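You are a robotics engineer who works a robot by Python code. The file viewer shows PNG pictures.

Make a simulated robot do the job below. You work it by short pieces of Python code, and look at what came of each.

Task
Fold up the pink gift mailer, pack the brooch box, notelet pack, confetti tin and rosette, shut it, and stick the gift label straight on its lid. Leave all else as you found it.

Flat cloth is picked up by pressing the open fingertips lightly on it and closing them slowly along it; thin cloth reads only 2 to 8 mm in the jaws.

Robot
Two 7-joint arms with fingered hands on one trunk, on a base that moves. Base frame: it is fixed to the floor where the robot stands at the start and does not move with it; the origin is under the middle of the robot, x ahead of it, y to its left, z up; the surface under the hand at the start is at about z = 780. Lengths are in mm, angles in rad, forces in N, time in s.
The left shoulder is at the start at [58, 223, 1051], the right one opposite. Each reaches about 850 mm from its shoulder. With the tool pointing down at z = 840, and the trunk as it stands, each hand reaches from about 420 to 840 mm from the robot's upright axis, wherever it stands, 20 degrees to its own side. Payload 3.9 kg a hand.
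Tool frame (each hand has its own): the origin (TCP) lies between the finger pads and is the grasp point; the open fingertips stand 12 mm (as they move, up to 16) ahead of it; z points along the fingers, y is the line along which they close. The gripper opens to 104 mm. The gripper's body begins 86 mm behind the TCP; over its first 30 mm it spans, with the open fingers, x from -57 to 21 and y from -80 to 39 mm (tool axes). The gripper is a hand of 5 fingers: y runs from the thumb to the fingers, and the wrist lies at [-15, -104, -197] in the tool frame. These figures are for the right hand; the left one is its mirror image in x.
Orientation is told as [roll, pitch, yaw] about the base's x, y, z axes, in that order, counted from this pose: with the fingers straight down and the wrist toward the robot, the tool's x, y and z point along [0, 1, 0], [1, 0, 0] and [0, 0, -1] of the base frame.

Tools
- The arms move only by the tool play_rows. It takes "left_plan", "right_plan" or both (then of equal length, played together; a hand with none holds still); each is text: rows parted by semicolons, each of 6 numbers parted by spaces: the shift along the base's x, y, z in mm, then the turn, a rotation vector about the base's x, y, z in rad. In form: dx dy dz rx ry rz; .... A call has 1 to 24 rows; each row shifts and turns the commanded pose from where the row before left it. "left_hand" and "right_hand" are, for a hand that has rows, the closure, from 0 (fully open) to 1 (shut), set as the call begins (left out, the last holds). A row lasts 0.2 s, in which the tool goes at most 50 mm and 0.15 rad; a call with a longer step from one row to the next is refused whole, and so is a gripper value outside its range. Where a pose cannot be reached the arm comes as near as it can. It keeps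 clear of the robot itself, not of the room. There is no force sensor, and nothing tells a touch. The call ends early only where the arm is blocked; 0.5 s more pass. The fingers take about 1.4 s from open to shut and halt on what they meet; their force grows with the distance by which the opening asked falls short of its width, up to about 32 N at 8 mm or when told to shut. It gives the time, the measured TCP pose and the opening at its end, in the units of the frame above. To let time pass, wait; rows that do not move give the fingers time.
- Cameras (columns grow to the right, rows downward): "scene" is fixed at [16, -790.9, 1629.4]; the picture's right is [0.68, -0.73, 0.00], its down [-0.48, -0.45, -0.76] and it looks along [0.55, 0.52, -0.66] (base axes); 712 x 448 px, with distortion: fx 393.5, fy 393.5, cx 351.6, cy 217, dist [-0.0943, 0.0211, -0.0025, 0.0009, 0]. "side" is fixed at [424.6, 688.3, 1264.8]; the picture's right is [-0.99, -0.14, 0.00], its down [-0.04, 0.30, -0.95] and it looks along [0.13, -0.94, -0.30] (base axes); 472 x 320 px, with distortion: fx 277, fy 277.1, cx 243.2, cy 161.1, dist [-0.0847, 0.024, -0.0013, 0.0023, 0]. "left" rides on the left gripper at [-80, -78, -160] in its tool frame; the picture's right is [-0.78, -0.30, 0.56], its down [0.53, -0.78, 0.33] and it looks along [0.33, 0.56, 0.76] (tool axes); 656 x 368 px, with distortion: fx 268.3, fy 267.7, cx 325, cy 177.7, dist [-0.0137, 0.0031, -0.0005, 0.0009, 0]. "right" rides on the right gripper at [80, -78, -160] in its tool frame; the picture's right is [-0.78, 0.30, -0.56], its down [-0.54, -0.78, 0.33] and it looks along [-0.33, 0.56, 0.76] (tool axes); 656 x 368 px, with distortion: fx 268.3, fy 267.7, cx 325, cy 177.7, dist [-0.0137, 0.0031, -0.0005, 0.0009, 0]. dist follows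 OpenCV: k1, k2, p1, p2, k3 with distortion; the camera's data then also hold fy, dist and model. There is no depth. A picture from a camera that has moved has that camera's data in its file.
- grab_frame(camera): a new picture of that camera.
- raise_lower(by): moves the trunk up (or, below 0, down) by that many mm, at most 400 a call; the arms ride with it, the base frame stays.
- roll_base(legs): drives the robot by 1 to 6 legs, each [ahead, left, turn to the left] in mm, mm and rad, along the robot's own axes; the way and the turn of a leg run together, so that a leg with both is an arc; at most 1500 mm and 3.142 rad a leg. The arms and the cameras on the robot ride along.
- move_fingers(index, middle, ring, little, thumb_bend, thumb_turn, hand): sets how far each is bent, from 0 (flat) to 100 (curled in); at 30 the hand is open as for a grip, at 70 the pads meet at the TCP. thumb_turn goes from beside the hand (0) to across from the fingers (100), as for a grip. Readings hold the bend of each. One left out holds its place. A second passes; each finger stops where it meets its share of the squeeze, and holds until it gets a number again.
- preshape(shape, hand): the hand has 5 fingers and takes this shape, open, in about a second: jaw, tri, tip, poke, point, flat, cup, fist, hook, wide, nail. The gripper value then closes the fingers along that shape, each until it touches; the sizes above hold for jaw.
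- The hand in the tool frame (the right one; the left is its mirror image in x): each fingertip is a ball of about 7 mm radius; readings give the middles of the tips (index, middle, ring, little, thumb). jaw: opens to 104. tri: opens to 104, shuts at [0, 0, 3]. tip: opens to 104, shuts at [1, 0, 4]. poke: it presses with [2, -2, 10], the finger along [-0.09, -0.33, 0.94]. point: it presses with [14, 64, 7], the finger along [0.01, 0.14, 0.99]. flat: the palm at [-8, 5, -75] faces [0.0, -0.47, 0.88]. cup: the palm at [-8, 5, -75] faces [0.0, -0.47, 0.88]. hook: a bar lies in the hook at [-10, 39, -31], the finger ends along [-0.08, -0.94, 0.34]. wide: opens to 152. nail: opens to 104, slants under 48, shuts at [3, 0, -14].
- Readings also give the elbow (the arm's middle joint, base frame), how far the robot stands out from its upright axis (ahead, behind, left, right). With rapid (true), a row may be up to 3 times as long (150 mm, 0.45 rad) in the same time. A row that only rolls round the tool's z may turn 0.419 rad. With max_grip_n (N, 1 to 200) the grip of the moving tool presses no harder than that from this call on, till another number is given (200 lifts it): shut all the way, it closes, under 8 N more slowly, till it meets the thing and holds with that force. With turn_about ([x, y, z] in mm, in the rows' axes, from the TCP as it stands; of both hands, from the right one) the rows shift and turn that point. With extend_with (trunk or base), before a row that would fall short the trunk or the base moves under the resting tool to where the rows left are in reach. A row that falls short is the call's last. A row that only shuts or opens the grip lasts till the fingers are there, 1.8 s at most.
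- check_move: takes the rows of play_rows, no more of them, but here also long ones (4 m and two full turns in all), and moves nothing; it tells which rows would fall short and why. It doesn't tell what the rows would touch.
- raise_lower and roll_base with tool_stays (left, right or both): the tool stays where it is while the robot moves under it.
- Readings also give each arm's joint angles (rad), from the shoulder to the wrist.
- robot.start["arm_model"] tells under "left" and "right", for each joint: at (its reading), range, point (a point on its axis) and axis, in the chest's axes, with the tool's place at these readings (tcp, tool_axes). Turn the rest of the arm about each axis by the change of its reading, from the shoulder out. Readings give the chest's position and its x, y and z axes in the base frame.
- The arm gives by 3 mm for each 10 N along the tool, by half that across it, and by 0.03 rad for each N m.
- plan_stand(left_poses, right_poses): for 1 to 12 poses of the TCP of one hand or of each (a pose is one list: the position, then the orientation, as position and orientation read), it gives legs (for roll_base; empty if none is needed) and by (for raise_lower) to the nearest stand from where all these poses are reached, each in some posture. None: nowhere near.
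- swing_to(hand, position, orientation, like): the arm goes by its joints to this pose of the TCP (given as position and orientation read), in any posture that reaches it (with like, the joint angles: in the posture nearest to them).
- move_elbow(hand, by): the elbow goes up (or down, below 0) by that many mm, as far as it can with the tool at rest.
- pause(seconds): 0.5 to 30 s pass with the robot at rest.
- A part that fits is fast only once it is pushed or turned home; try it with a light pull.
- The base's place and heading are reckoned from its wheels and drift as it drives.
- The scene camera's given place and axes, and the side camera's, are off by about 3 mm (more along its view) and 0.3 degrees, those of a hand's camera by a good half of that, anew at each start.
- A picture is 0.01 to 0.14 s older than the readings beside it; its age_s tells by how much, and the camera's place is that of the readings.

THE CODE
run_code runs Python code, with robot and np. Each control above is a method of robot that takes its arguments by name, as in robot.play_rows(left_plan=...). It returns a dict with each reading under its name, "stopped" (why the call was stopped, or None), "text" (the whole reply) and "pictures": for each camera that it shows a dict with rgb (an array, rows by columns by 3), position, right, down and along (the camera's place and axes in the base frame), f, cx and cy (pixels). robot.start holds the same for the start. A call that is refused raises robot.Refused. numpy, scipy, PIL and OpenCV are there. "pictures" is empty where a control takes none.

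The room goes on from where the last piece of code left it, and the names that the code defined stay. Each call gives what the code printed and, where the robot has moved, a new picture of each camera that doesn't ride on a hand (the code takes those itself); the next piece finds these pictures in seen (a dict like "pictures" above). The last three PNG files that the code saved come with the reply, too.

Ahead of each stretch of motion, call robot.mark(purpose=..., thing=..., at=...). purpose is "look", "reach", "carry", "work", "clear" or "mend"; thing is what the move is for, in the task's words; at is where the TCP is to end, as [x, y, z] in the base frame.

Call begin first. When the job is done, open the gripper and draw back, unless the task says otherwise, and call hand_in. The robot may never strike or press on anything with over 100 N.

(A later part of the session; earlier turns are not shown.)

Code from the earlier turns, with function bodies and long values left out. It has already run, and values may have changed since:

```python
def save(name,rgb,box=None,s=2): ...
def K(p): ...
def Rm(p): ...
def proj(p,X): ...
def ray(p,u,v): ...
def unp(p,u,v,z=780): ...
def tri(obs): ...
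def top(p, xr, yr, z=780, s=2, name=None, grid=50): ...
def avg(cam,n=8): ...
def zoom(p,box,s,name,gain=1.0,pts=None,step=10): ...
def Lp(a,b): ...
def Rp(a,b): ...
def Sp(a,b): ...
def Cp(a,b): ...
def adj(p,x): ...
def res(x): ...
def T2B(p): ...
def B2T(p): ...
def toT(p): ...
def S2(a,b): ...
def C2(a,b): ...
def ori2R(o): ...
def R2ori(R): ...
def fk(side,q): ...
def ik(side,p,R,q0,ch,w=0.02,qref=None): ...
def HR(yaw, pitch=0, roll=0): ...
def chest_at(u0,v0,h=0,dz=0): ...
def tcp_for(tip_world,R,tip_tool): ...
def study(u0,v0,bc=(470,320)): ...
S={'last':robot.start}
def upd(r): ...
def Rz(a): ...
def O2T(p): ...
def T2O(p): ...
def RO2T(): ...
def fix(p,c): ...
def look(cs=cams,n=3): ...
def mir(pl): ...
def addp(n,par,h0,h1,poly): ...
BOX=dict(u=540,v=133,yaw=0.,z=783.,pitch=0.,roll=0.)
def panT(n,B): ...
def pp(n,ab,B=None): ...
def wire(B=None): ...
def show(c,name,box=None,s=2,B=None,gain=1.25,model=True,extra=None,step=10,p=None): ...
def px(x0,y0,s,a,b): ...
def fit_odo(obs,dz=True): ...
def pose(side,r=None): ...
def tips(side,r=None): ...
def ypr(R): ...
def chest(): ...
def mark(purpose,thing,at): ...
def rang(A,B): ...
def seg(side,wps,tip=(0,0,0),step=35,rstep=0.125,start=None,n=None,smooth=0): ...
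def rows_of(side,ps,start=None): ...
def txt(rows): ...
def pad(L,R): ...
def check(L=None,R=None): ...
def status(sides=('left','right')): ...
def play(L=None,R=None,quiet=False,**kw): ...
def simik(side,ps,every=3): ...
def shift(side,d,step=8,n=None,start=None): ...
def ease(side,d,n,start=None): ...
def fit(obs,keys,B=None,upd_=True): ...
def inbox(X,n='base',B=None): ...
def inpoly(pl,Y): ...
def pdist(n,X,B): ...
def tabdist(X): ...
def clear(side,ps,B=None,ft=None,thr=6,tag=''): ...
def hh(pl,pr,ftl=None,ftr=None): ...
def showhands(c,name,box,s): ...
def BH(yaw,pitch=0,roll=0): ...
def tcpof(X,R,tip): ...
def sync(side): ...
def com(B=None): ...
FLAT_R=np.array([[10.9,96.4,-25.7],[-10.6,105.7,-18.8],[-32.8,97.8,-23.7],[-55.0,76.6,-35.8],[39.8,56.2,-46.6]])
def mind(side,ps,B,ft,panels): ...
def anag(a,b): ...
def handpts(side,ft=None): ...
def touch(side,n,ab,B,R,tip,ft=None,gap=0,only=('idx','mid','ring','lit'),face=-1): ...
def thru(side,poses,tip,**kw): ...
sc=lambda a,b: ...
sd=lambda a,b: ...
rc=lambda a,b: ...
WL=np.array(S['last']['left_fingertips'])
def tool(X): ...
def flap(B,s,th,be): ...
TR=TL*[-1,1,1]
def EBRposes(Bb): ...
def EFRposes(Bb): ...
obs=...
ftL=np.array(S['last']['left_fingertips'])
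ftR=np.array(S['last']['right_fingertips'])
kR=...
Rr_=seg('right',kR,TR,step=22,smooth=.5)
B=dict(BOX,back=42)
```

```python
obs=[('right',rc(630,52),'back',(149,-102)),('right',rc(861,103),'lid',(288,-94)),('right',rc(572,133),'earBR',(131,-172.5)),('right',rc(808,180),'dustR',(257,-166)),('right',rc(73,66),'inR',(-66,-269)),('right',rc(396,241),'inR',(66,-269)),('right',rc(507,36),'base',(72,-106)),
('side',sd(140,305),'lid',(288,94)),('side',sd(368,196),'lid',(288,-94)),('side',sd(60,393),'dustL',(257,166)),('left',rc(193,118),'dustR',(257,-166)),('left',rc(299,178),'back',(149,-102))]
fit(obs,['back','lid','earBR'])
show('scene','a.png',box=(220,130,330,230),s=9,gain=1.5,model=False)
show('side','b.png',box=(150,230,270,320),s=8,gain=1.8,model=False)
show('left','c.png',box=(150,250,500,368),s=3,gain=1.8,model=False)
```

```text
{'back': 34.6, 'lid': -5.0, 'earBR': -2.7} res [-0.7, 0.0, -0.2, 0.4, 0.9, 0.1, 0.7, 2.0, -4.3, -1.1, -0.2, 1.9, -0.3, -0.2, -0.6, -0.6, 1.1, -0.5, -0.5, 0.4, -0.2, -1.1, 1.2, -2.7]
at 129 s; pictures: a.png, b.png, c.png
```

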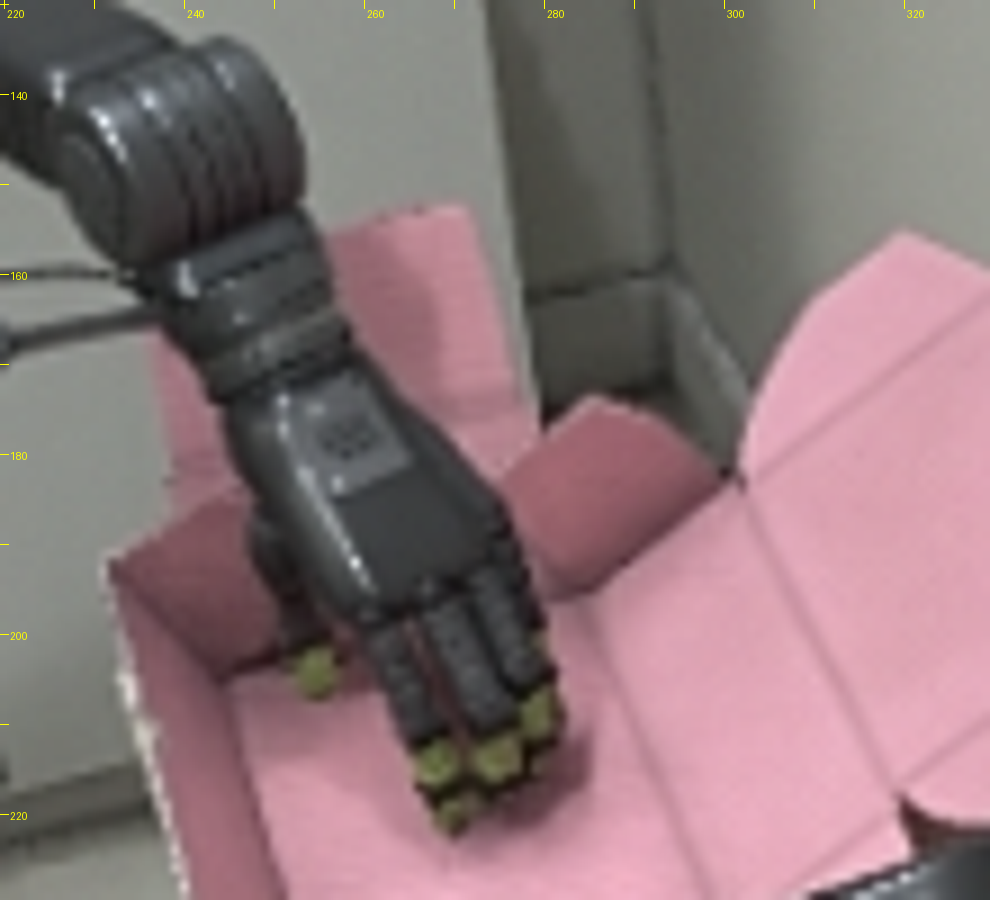

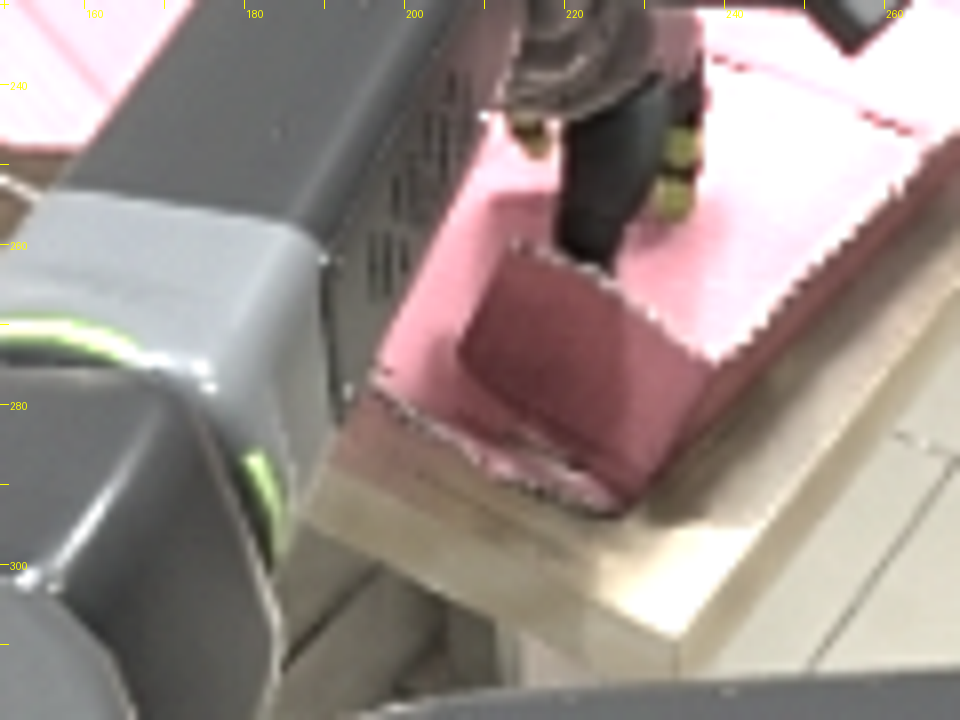

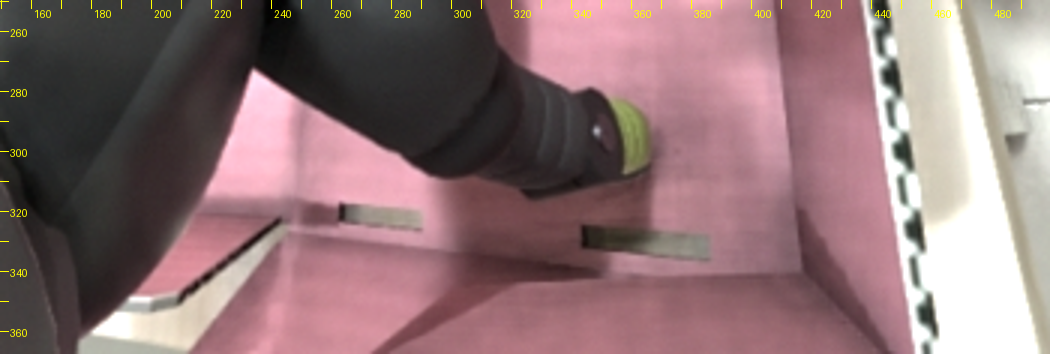

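```python
obs=[('scene',(271.9,153),'inL',(66,269)),('scene',(278.1,174.4),'outL',(71,190)),('side',(212,288.8),'outL',(-71,190)),('scene',(238.3,182),'outL',(-71,190))]
BOX.update(outL=50,spL=5,inL=5)
o=fit(obs,['outL','inL'])
BOX.update(spL=(BOX['spL']+BOX['inL'])/2,inL=(BOX['spL']+BOX['inL'])/2)
print(BOX)
ftR=np.array(S['last']['right_fingertips'])
for a_,b_,z_,yw,pt in [(140,-170,14,85,-7),(135,-160,13,85,-7),(135,-160,13,90,-7),(140,-160,13,90,-7),(130,-163,13,90,-6)]:
    ps=tcpof(pp('base',(a_,b_,z_)),BH(yw,pt,0),TR)
    clear('right',ps,BOX,ftR,thr=10,tag=f'{a_,b_,z_,yw,pt} {[inbox(ps[0]+ps[1]@t,"earBR").round(0).tolist() for t in ftR[:2]]}')
```

```text
{'outL': 47.2, 'inL': -10.1} res [0.0, 0.0, 0.6, -0.7, -1.9, -0.4, 0.6, 0.3]
{'u': 477.0, 'v': 278.7, 'yaw': -2.7, 'z': 783.0, 'pitch': 0, 'roll': 0, 'front': 67.0, 'back': 34.6, 'lid': -5.0, 'tuck': 0.0, 'earFL': 86.2, 'earBL': 80, 'dustL': 0, 'outL': 47.2, 'spL': -2.55, 'inL': -2.55, 'earFR': -1.2, 'earBR': -2.7, 'dustR': 0, 'outR': 0.0, 'spR': 0.0, 'inR': 0.0}
(140, -170, 14, 85, -7) [[128.0, -175.0, -16.0], [143.0, -169.0, -35.0]] | earBR:idxD 4o; TABLE:thumbTIP 4
(135, -160, 13, 85, -7) [[123.0, -165.0, -14.0], [139.0, -159.0, -34.0]] | earBR:idxD -5o; TABLE:thumbTIP 3
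(135, -160, 13, 90, -7) [[123.0, -166.0, -14.0], [138.0, -158.0, -34.0]] | earBR:idxD -4o; TABLE:thumbTIP 3
(140, -160, 13, 90, -7) [[127.0, -166.0, -17.0], [143.0, -158.0, -36.0]] | earBR:idxD -1o; TABLE:thumbTIP 3
(130, -163, 13, 90, -6) [[119.0, -169.0, -11.0], [134.0, -161.0, -31.0]] | earBR:idxD -3o; TABLE:thumbTIP 1
at 129 s; pictures: none, as the robot has not moved
```

```python
EBR=[tcpof(pp('base',(139,-166,14.5)),BH(88,-8,0),TR),tcpof(pp('base',(126,-157,24)),BH(90,-8,0),TR)]
for ph,th,yw,pt,h,r_ in [(22,45,92,-8,44,44),(45,52,93,-10,36,46),(70,54,92,-12,31,49),(95,52,90,-14,28,52),(120,48,90,-16,26,54),(145,45,88,-18,25,54),(166,43,86,-20,25,54)]:
    B=dict(BOX,back=th,earBR=ph)
    ps=touch('right','earBR',(71.3+h,-104-r_),B,BH(yw,pt),TR,ftR); EBR.append(ps)
    clear('right',ps,B,ftR,thr=8,tag=f'{ph} TR {inbox(ps[0]+ps[1]@TR).round(0)} {[inbox(ps[0]+ps[1]@t,"earBR",B).round(0).tolist() for t in ftR[:2]]} {hh(pose("left"),ps,ftL,ftR)}')
Rr_=thru('right',EBR,TR,step=13,smooth=.4); print(len(Rr_))
t=check(R=Rr_)
if 'every row is in reach' in t:
    mark('work','back-right ear of the pink gift mailer',Rr_[-1][0])
    play(R=Rr_)
look()
show('left','c.png',s=1.5,B=B)
show('right','b.png',s=1.5,B=B)
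show('side','a.png',box=(110,150,320,320),s=5,gain=1.5,B=B)
```

```text
22 TR [ 105. -153.   28.] [[109.0, -157.0, -15.0], [120.0, -140.0, -31.0]] midP-idxTIP 143 | earBR:idxD 0o
45 TR [  74. -145.   43.] [[103.0, -161.0, -8.0], [111.0, -139.0, -17.0]] midP-idxTIP 121 | earBR:idxTIP 0o
70 TR [  54. -127.   51.] [[98.0, -165.0, -8.0], [105.0, -140.0, -8.0]] midP-midTIP 98 | earBR:midTIP 0o
95 TR [  47. -111.   55.] [[95.0, -166.0, -18.0], [103.0, -144.0, -8.0]] midP-midTIP 81 | earBR:midTIP 0o
120 TR [ 48. -91.  56.] [[92.0, -165.0, -26.0], [102.0, -149.0, -8.0]] midP-idxTIP 63 | earBR:midTIP 0o
145 TR [ 56. -71.  51.] [[91.0, -161.0, -30.0], [101.0, -153.0, -8.0]] midP-idxTIP 46 | earBR:midTIP 0o
166 TR [ 67. -56.  41.] [[90.0, -157.0, -31.0], [102.0, -156.0, -8.0]] midP-idxTIP 40 | earBR:midTIP 0o
17
every row is in reach
right fingertips at the last pose, as now bent (base frame): [[577.0, -3.0, 829.0], [600.0, -7.0, 820.0], [566.0, -95.0, 900.0], [577.0, -100.0, 905.0], [510.0, -144.0, 858.0]]
left tcp [461.  317.2 795.5] [-70.5  -0.2   0.6] err [ 6.1  0.7 10.5] [-1.9 -1.3  0.4] q [ 1.5   0.49 -1.44  1.73  1.36 -0.98 -0.  ] gap 83.8 bend [38.0, 35.0, 38.0, 40.0, 39.0, 99.0]
   tips [[471.5, 269.6, 791.4], [488.3, 271.2, 791.2], [503.3, 280.1, 795.8], [515.9, 286.6, 809.4], [444.4, 363.3, 792.3]]
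right tcp [526.9 116.7 838.4] [ 83.6 -19.3   0.1] err [-3.1 -0.   1.5] [ 0.7 -0.   0.2] q [ 1.32  0.55 -0.78  1.35  1.31 -1.79 -0.84] gap 144.3 bend [0.0, 4.0, 100.0, 100.0, 15.0, 97.0]
   tips [[527.8, 216.7, 830.5], [552.7, 215.2, 818.1], [552.1, 126.5, 899.7], [564.5, 125.6, 904.8], [519.2, 59.9, 857.8]]
at 133 s; pictures: scene, side, c.png, b.png, a.png
```

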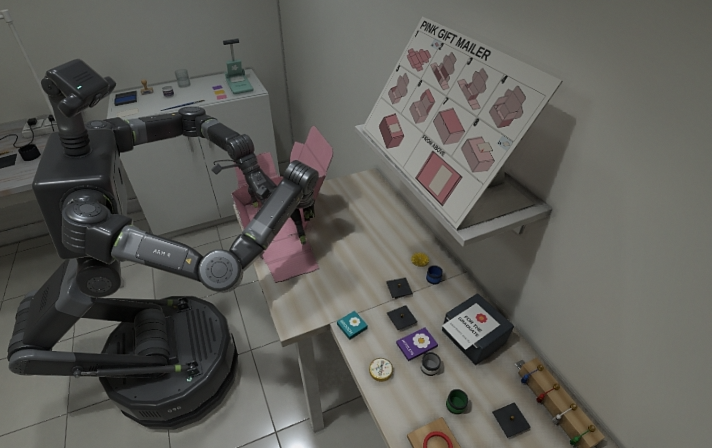

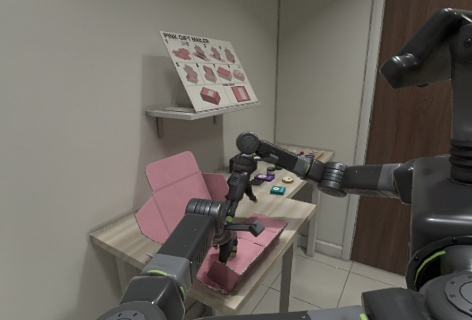

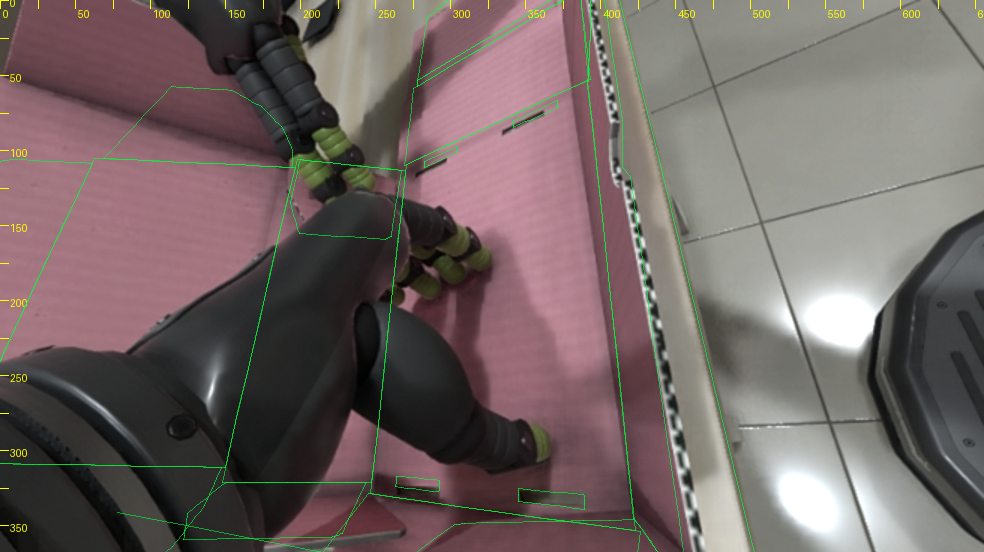

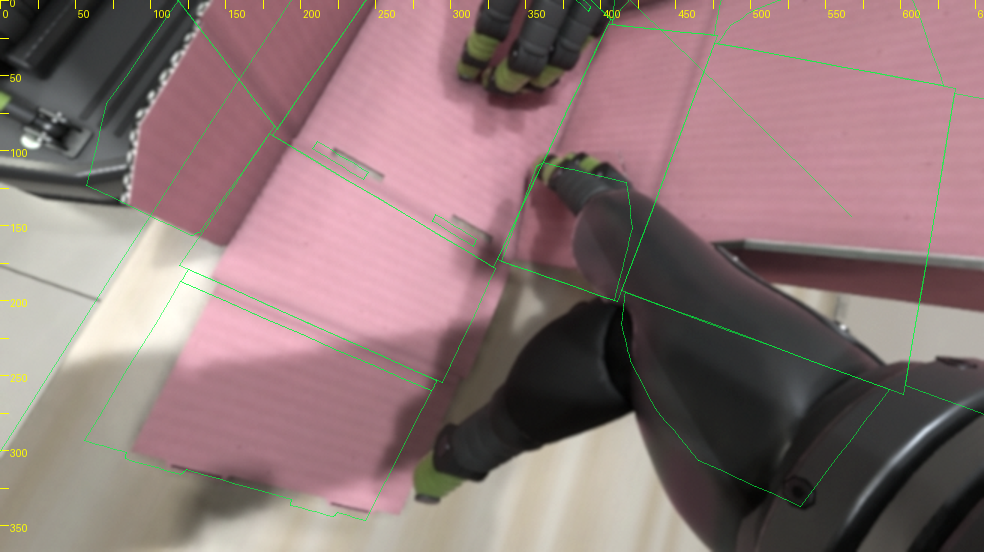

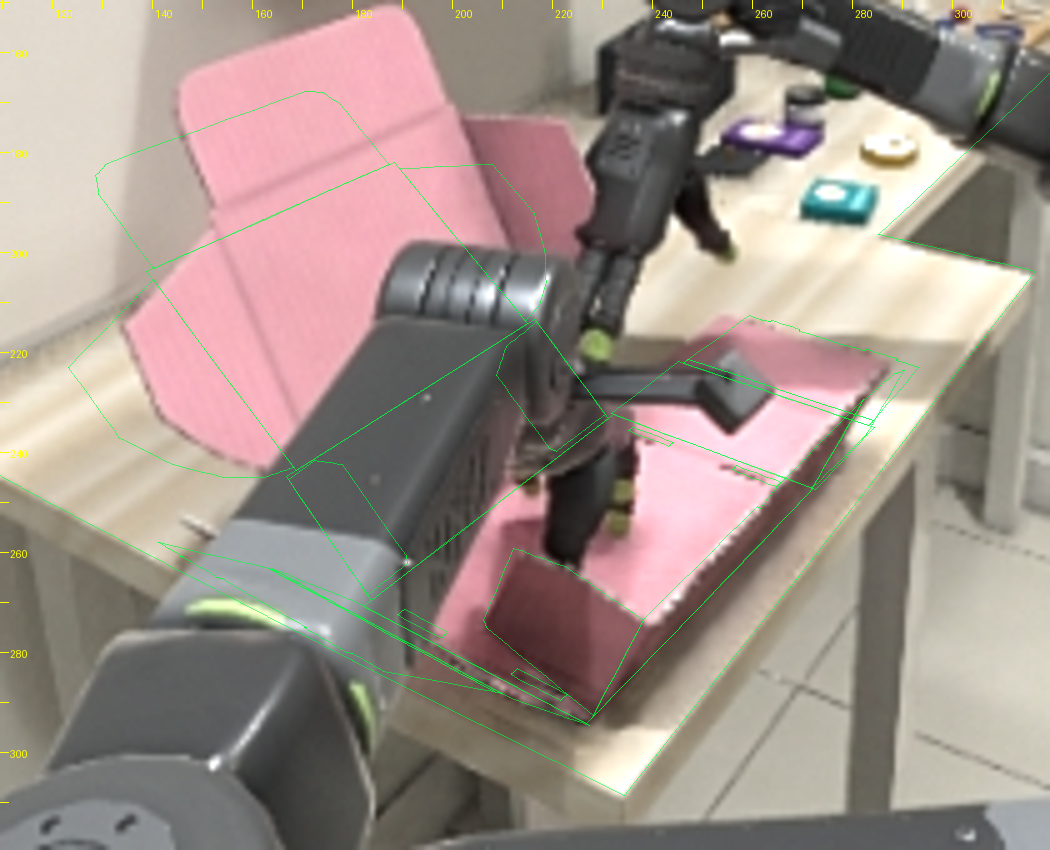

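```python
obs=[('right',rc(333,151),'base',(-49,-102)),('right',rc(383,178),'base',(-26,-102)),('right',rc(453,218),'base',(26,-102)),('right',rc(132,452),'inR',(-66,-269)),('right',rc(401,512),'inR',(66,-269)),('right',rc(126,203),'earFR',(-132,-172.5)),('right',rc(222,245),'earFR',(-76,-171)),
('left',rc(543,113),'base',(-49,-102)),('left',rc(503,133),'base',(-26,-102)),('left',rc(446,159),'base',(26,-102)),('left',rc(416,175),'base',(49,-102)),('left',rc(580,499),'base',(-49,102)),('left',rc(518,495),'base',(-26,102)),('left',rc(396,487),'base',(49,102)),('left',rc(618,183),'front',(-149.5,10)),('left',rc(402,533),'earBL',(76,171)),
('side',sd(648,623),'front',(-149.5,105.5)),('side',sd(215,212),'lid',(288,94)),('side',sd(452,105),'lid',(288,-94)),('side',sd(720,317),'inR',(66,-269)),('side',sd(123,327),'dustL',(257,166)),('side',sd(565,121),'dustR',(257,-166))]
BOX.update(back=53,dustR=50,earBR=167)
fit(obs,['u','v','yaw','front','back','lid','dustR','earBL','earFR'])
show('left','c.png',s=1.5)
show('right','b.png',s=1.5)
show('scene','a.png',box=(210,110,390,290),s=5.5,gain=1.5)
print([inbox(t).round(0) for t in tips('left')],[inbox(t,'earBR').round(0) for t in tips('right')])
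```

```text
{'u': 482.3, 'v': 282.5, 'yaw': -0.1, 'front': 66.1, 'back': 64.6, 'lid': 2.2, 'dustR': 82.7, 'earBL': 84.0, 'earFR': -1.9} res [4.6, 3.5, -3.1, -0.1, 2.1, 2.3, -0.5, -1.0, -1.1, 1.9, -0.6, 0.8, 0.4, -0.0, -3.5, 1.8, 1.5, -1.0, -2.8, 2.4, 0.9, -0.4, -3.3, 4.7, 4.4, 5.3, 2.2, 5.3, -0.1, -2.3, 0.0, 0.0, -0.2, -0.8, -0.2, -0.3, 0.2, -0.4, 0.7, -0.7, -0.7, -0.2, 0.1, 0.2]
[array([-11., -13.,   8.]), array([  6., -11.,   8.]), array([21., -2., 13.]), array([34.,  4., 26.]), array([-38.,  81.,   9.])] [array([ 103., -151.,  -34.]), array([ 103., -143.,   -7.]), array([176., -65., -62.]), array([186., -62., -53.]), array([124.,  -3., -88.])]
at 133 s; pictures: c.png, b.png, a.png
```

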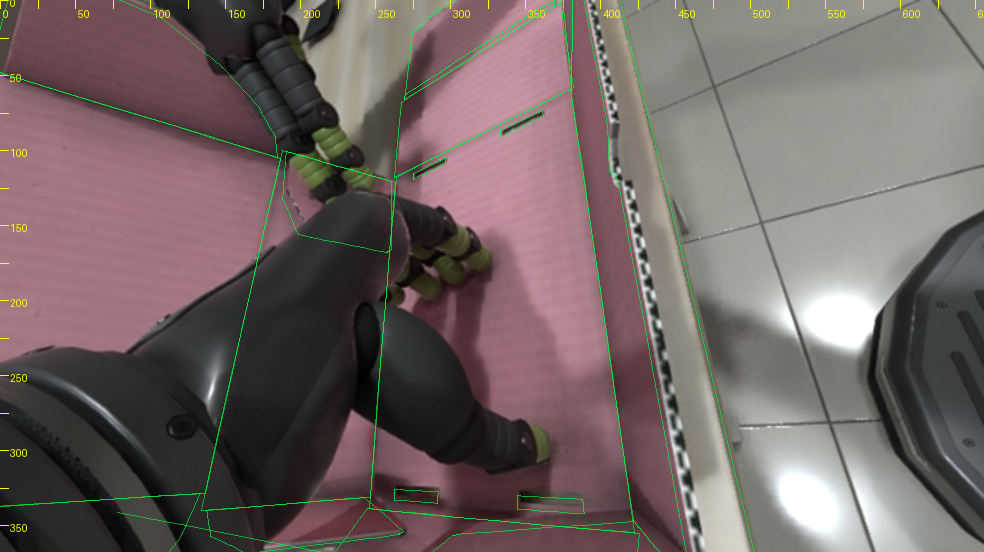

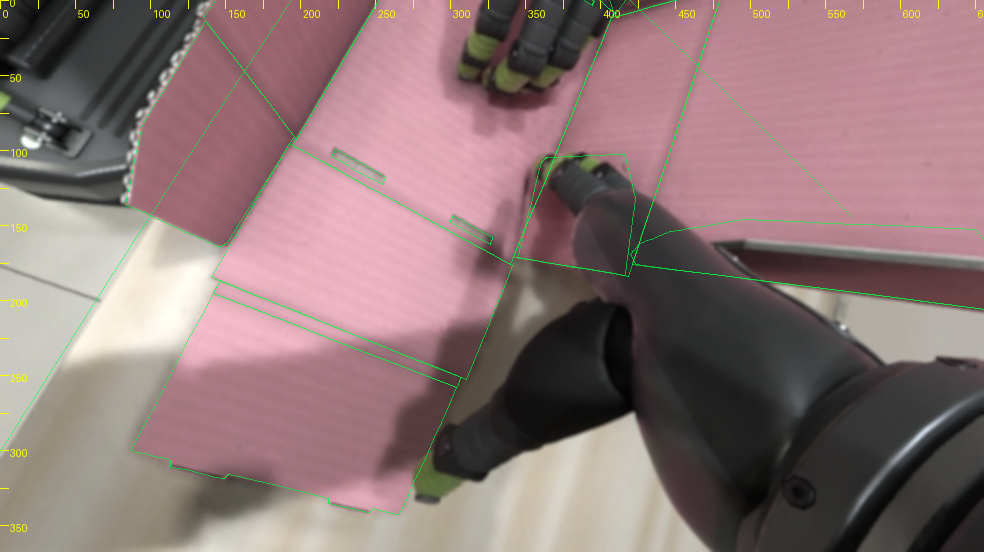

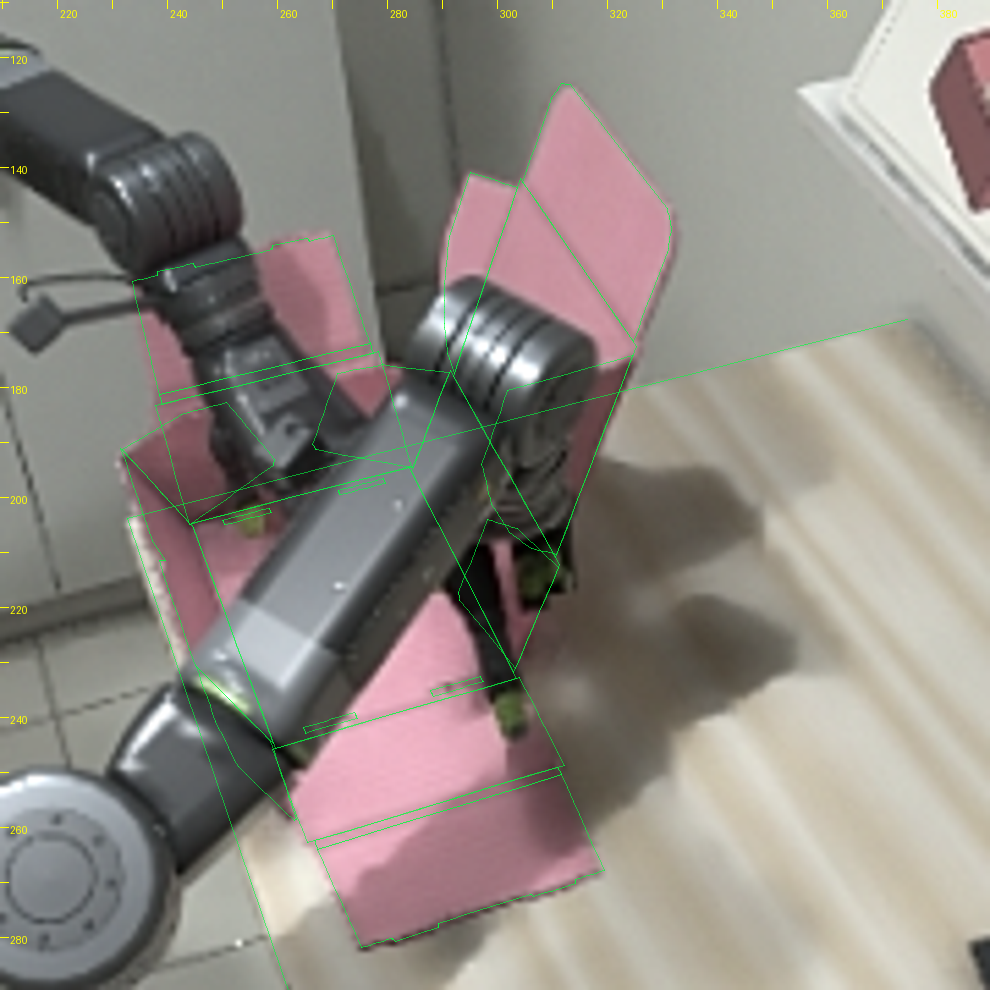

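```python
rel=[touch('right','earBR',(71.3+h,-104-r_),dict(BOX,back=60,earBR=ph),BH(yw,pt),TR,ftR) for ph,yw,pt,h,r_ in [(140,85,-18,27,50),(112,86,-16,28,50),(85,86,-14,30,50)]]
go=[tcpof(pp('base',x_),BH(yw,pt),TR) for x_,yw,pt in [((22,-158,46),85,-13),((-40,-196,48),82,-12),((-95,-203,42),80,-12),((-122,-185,32),79,-12),((-120,-156,25),79,-12)]]
Ra=thru('right',rel+go,TR,step=25,smooth=.5)
Bq=dict(BOX,back=60,earBR=80,dustR=40)
for p in Ra[3:]: clear('right',p,Bq,ftR,thr=14,tag=str(inbox(p[0]+p[1]@TR).round(0)))
EFR=EFRposes(BOX); print(inbox(EFR[0][0]+EFR[0][1]@TR).round(0),[hh(pose('left'),e_,ftL,ftR) for e_ in EFR])
Rb_=thru('right',EFR,TR,step=14,smooth=.5,start=Ra[-1]); print(len(Ra),len(Rb_))
t=check(R=Ra+Rb_)
if 'every row is in reach' in t:
    mark('reach','front-right ear of the pink gift mailer',Ra[-1][0])
    play(R=Ra,quiet=True)
look()
show('left','c.png',s=1.5,B=Bq)
show('right','b.png',s=1.5,B=Bq)
show('side','a.png',box=(110,130,320,320),s=5,gain=1.5,B=Bq)
```

```text
[  30. -144.   48.] | 
[  16. -161.   46.] | 
[  -4. -174.   47.] | 
[ -24. -186.   47.] | 
[ -44. -196.   47.] | 
[ -67. -199.   45.] | 
[ -89. -201.   42.] | 
[-109. -194.   37.] | 
[-121. -178.   30.] | 
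[-120. -156.   25.] | earFR:midD 8o
[-108. -149.   23.] ['idxP-midTIP 139', 'idxP-midTIP 127', 'idxP-midTIP 113', 'idxP-midTIP 94', 'idxP-midTIP 69', 'idxP-midTIP 46', 'idxP-midTIP 38', 'idxP-midTIP 38']
13 13
every row is in reach
right fingertips at the last pose, as now bent (base frame): [[467.0, 47.0, 823.0], [485.0, 54.0, 820.0], [468.0, -49.0, 895.0], [478.0, -52.0, 899.0], [416.0, -102.0, 852.0]]
at 137 s; pictures: scene, side, c.png, b.png, a.png
```

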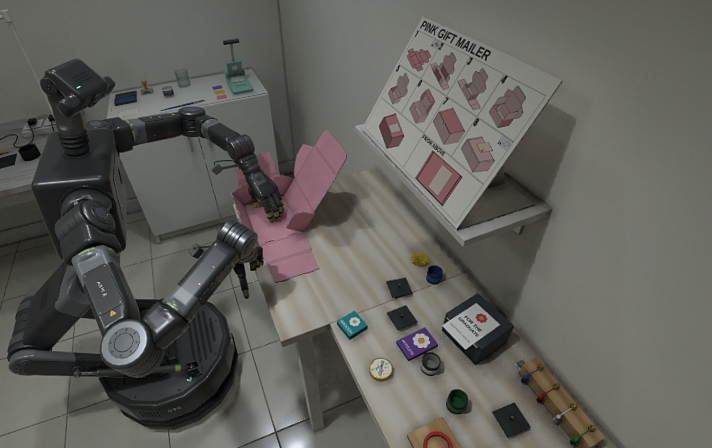

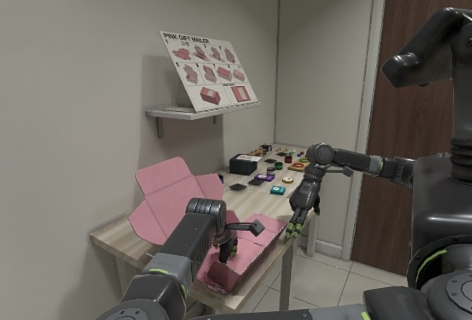

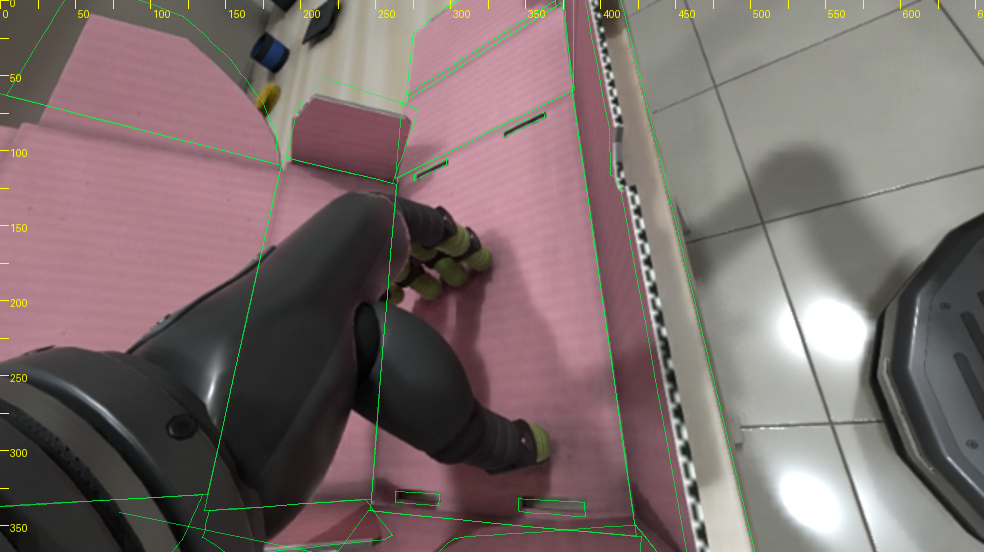

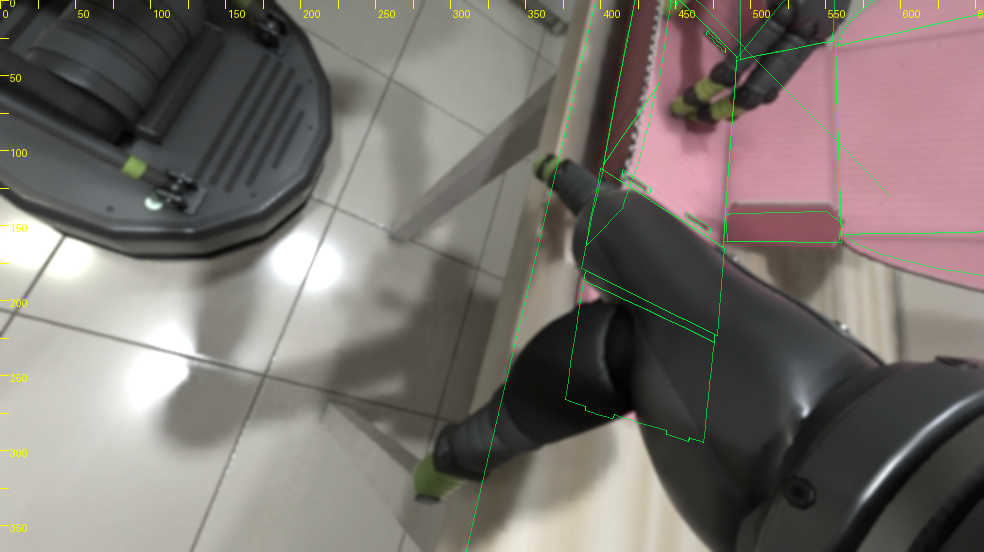

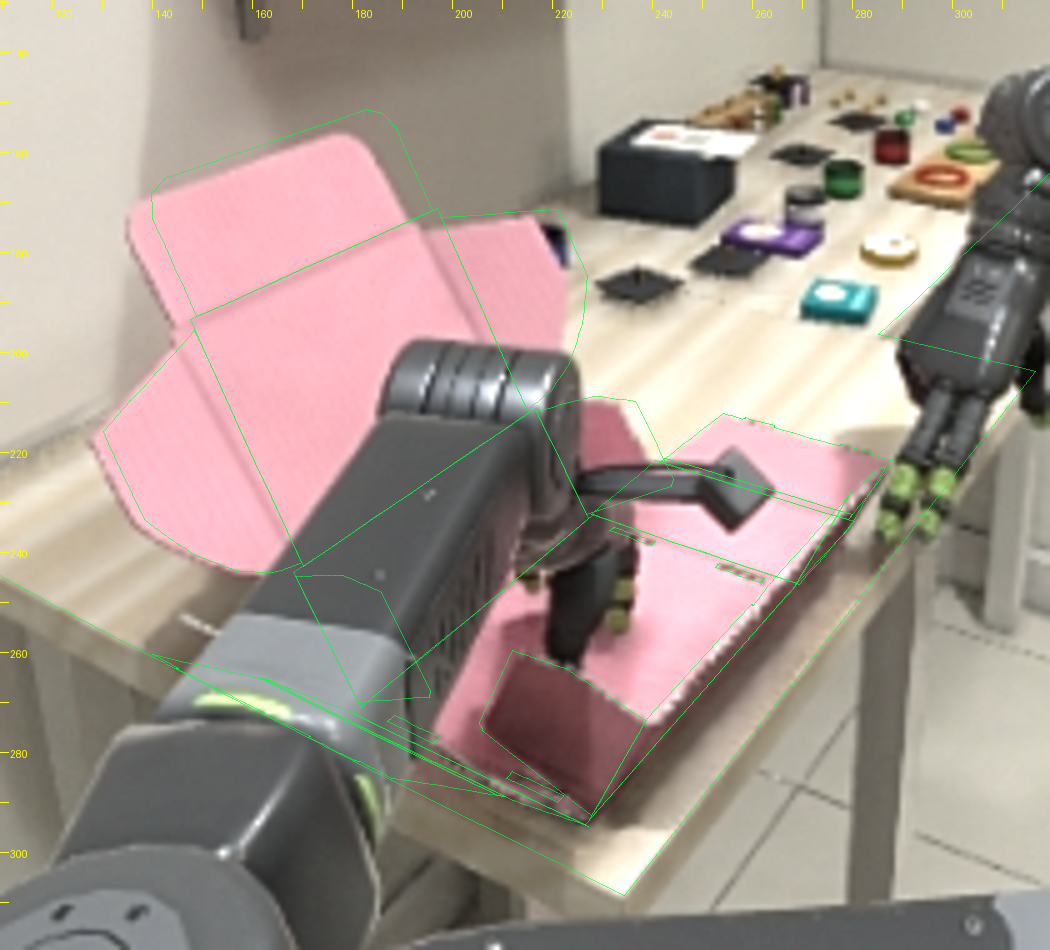

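```python
BOX.update(back=57,lid=-1,earBR=87,dustR=28)
mark('work','front-right ear of the pink gift mailer',Rb_[-1][0])
play(R=Rb_)
look()
B=dict(BOX,front=58,earFR=166)
show('left','c.png',s=1.5,B=B)
show('right','b.png',s=1.5,B=B)
show('side','a.png',box=(110,130,320,320),s=5,gain=1.5,B=B)
```

```text
left tcp [460.4 314.1 794.9] [-70.4  -0.1   0.7] err [ 5.5 -2.4  9.9] [-2.  -1.5  0.4] q [ 1.5   0.48 -1.44  1.72  1.36 -0.97 -0.01] gap 82.7 bend [38.0, 38.0, 38.0, 39.0, 39.0, 99.0]
   tips [[471.0, 266.5, 790.9], [487.2, 271.5, 791.0], [502.8, 277.0, 795.4], [516.4, 282.3, 810.5], [443.8, 360.2, 791.6]]
right tcp [418.6 122.  831.6] [ 89.8 -19.6  -0.2] err [-1.9  2.   0.8] [ 0.4 -0.2 -0.1] q [ 1.17  0.77 -0.79  1.85  1.46 -1.78 -0.66] gap 144.9 bend [0.0, 0.0, 100.0, 100.0, 15.0, 97.0]
   tips [[405.8, 221.9, 824.4], [430.5, 228.1, 813.9], [443.4, 133.8, 894.2], [454.8, 135.3, 898.0], [417.1, 64.8, 851.3]]
at 140 s; pictures: scene, side, c.png, b.png, a.png
```

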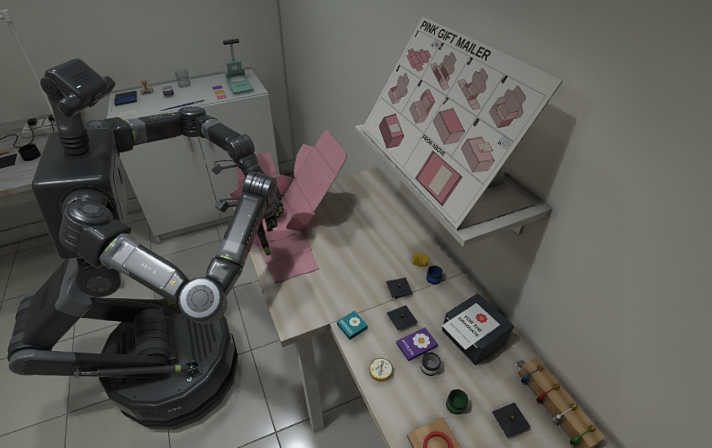

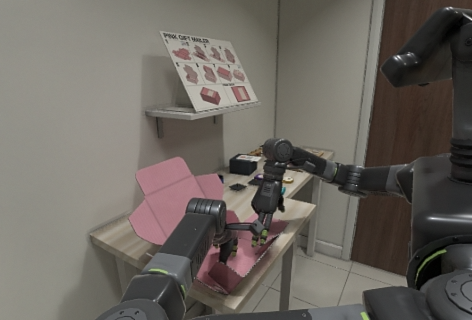

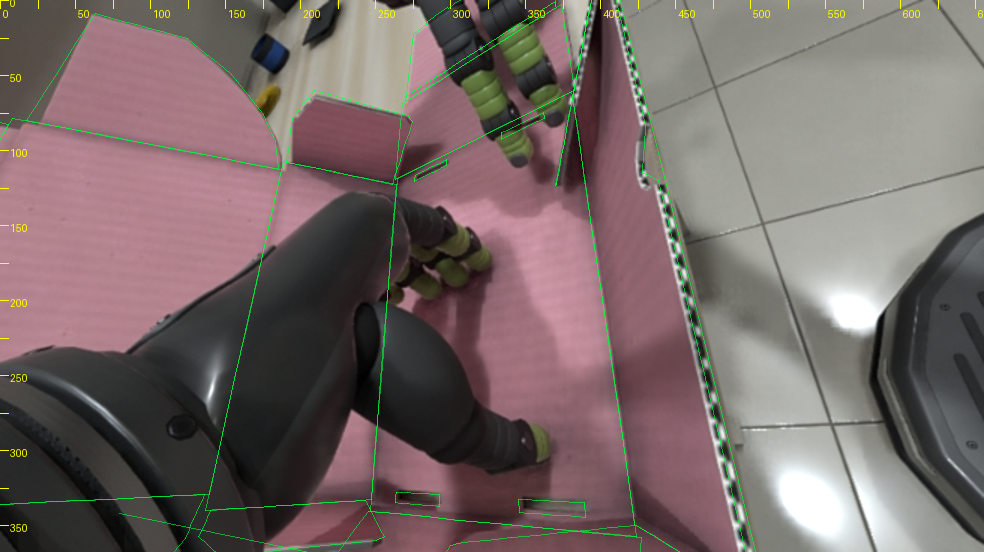

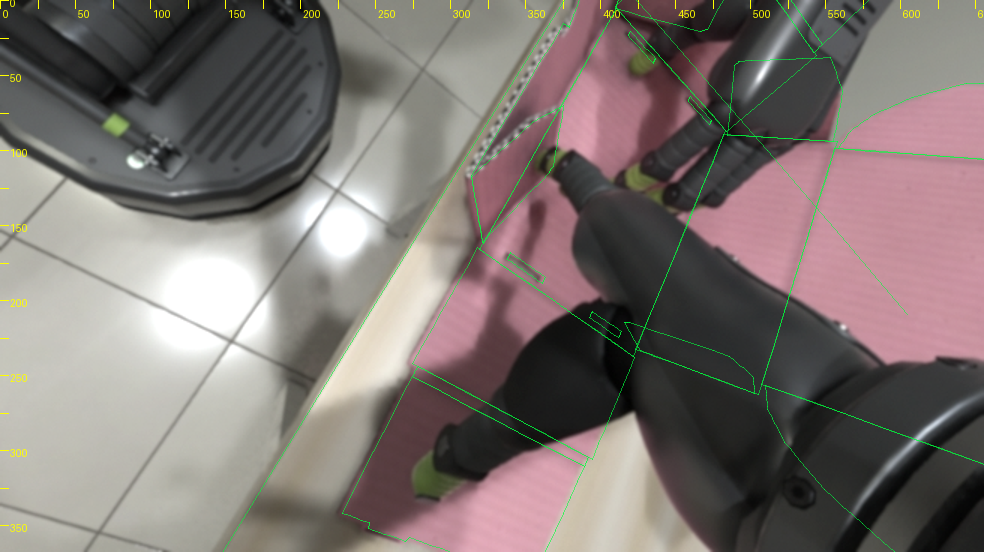

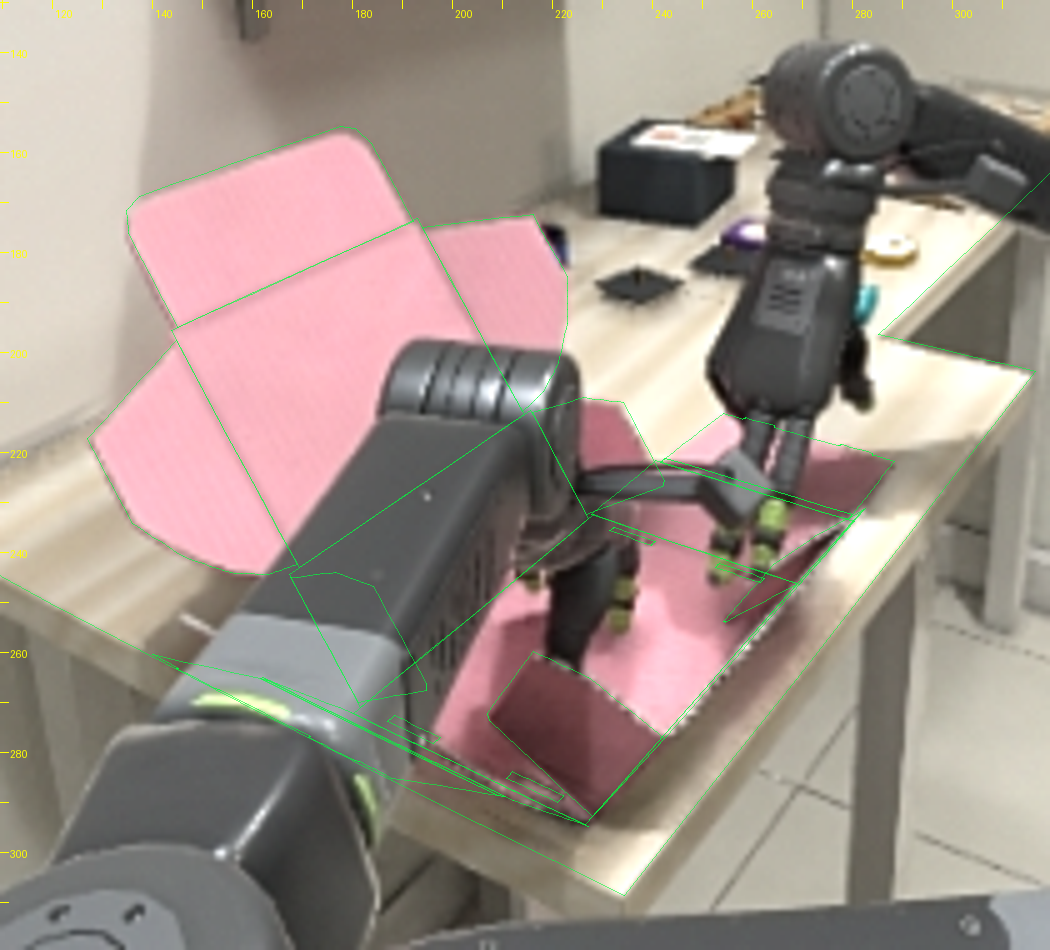

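```python
BOX.update(front=57,earFR=165)
rel=[touch('right','earFR',(-71.3-h,-105.5-r_),dict(BOX,front=th,earFR=ph),BH(yw,pt),TR,ftR) for ph,th,yw,pt,h,r_ in [(140,58,90,-18,24,52),(112,58,88,-15,26,50),(85,58,85,-13,28,48),(66,58,82,-12,30,46)]]
Bq=dict(BOX,front=58,earFR=83)
rel+=[tcpof(pp('base',(-102,-145,44)),BH(76,-7),TR),tcpof(pp('base',(-138,-118,44)),BH(70,-2),TR)]
psh=[touch('right','front',(-71.3-60,b),dict(BOX,front=th,earFR=83),BH(yw,pt),TR,ftR,gap=g) for th,b,yw,pt,g in [(58,-80,67,0,3),(75,-66,67,0,0),(95,-62,68,-2,0)]]
Ra=thru('right',rel+psh[:1],TR,step=21,smooth=.5); Rb_=thru('right',psh[1:],TR,step=11,start=psh[0])
k=[touch('right','front',(-71.3-60,-72),dict(BOX,front=80),BH(68,-2),TR,ftR),touch('right','front',(-71.3-60,-95),dict(BOX,front=64),BH(68,-2),TR,ftR),tcpof(pp('base',(-112,-152,70)),BH(62,0,8),TR)]
Rc_=thru('right',k,TR,step=22,smooth=.4,start=Rb_[-1])
Vpre=(pp('base',(22,-172,52)),BH(16,6,66))
Rc_+=seg('right',[(pp('base',(-66,-235,82)),BH(37,2,40)),Vpre],start=Rc_[-1],step=35,rstep=.14,smooth=1)
for p in Ra[3:]: clear('right',p,Bq,ftR,thr=6,tag=str(inbox(p[0]+p[1]@TR).round(0))+hh(pose('left'),p,ftL,ftR))
for p in Rc_[2:]: clear('right',p,dict(Bq,front=72),ftR,thr=10,tag=str(inbox(p[0]).round(0))+hh(pose('left'),p,ftL,ftR))
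WR=WL*[-1,1,1]
clear('right',Vpre,dict(Bq,front=72),WR,thr=15,tag='wide'); clear('right',Vpre,dict(Bq,front=72),np.vstack([FLAT_R[:4],WR[4:]]),thr=15,tag='flat')
t=check(R=Ra+Rb_+Rc_); simik('right',Ra+Rb_+Rc_,every=8)
```

```text
[ -52. -129.   46.]idxP-midTIP 92 | 
[ -68. -138.   45.]idxP-midTIP 105 | 
[ -88. -142.   44.]idxP-midTIP 118 | 
[-107. -141.   44.]idxP-midTIP 127 | 
[-123. -129.   44.]idxP-midTIP 128 | 
[-135. -116.   44.]idxP-midTIP 128 | 
[-130.  -98.   41.]idxP-midTIP 113 | 
[-122.  -80.   39.]idxP-midTIP 97 | front:midD 3o; earFR:midD 3o
[-155. -205.   33.]idxP-midTIP 110 | front:midTIP 7o; earFR:midTIP 7o
[-158. -223.   40.]idxP-midTIP 126 | 
[-162. -240.   47.]idxP-midTIP 143 | 
[-145. -239.   54.]idxP-midTIP 136 | 
[-127. -238.   60.]idxP-midTIP 135 | 
[-110. -237.   66.]midP-midTIP 137 | 
[ -93. -236.   72.]midP-midTIP 140 | 
[ -75. -234.   77.]midP-midTIP 146 | 
[ -57. -227.   77.]midP-idxTIP 148 | 
[ -37. -214.   72.]midP-idxTIP 148 | 
[ -17. -200.   65.]midP-idxTIP 149 | 
[   2. -186.   59.]midP-idxTIP 153 | 
[  22. -172.   52.]idxP-thumbTIP 148 | 
wide | 
flat | 
every row is in reach
right fingertips at the last pose, as now bent (base frame): [[604.0, -120.0, 869.0], [615.0, -124.0, 846.0], [494.0, -156.0, 839.0], [494.0, -164.0, 831.0], [453.0, -82.0, 831.0]]
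0 [ 1.17  0.79 -0.76  1.78  1.48 -1.76 -0.75] 0.0 elbow [ 231. -107.  935.] wrist [ 447.   67. 1054.]
8 [ 0.58  1.48 -0.53  2.25  1.77 -1.01 -0.61] 0.0 elbow [  51. -208. 1023.] wrist [ 293.  -26. 1008.]
16 [ 0.77  1.22 -0.59  2.22  1.59 -1.2  -0.38] 0.0 elbow [ 103. -188.  961.] wrist [ 319.   17. 1019.]
24 [ 0.81  1.27 -0.57  1.75  2.09 -1.25 -0.34] 0.0 elbow [  97. -193.  976.] wrist [ 388. -114. 1011.]
30 [ 0.75  0.93 -0.56  1.42  2.26 -0.98 -0.12] 0.0 elbow [ 148. -139.  890.] wrist [449. -99. 890.]
at 140 s; pictures: scene, side
```

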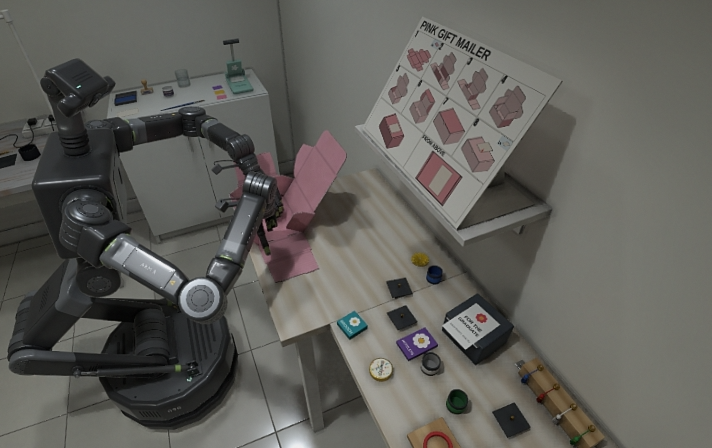

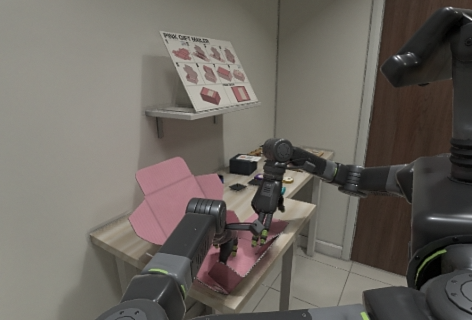

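```python
Vpre=(pp('base',(22,-172,60)),BH(16,6,66))
Rc_=thru('right',k,TR,step=22,smooth=.4,start=Rb_[-1])
Rc_+=seg('right',[(pp('base',(-66,-235,82)),BH(37,2,40)),Vpre],start=Rc_[-1],step=35,rstep=.14,smooth=1)
mark('work','front wall of the pink gift mailer',Rb_[-1][0])
ok=play(R=Ra+Rb_,quiet=True)
look(('left',),1); show('left','a.png',s=1.5,B=dict(BOX,front=90,earFR=84))
if ok:
    mark('reach','front and back walls of the pink gift mailer',Rc_[-1][0])
    ok=play(R=Rc_,quiet=True)
    upd(robot.preshape(shape='wide',hand='right')); status()
look()
BOX.update(front=72,earFR=84)
show('left','c.png',s=1.5)
show('right','b.png',s=1.5)
```

```text
left tcp [460.2 314.  794.5] [-70.5  -0.1   0.7] err [ 5.3 -2.5  9.5] [-2.1 -1.5  0.4] q [ 1.5   0.48 -1.44  1.72  1.36 -0.97 -0.01] gap 82.2 bend [38.0, 38.0, 38.0, 39.0, 39.0, 99.0]
   tips [[470.8, 266.4, 790.6], [486.8, 271.4, 790.3], [502.6, 276.9, 795.0], [516.2, 282.1, 810.1], [443.6, 360.1, 791.1]]
right tcp [501.7 111.3 843.5] [15.6  5.9 65.9] err [-2.3  0.8  0.5] [-0.1  0.1 -0.3] q [ 0.71  0.9  -0.46  1.46  2.17 -1.   -0.04] gap 151.8 bend [14.0, 16.0, 18.0, 16.0, 1.0, 100.0]
   tips [[581.5, 123.0, 862.7], [587.2, 118.2, 847.2], [583.7, 110.1, 830.0], [581.5, 88.3, 819.8], [425.2, 76.1, 842.9]]
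at 148 s; pictures: scene, side, a.png, c.png, b.png
```

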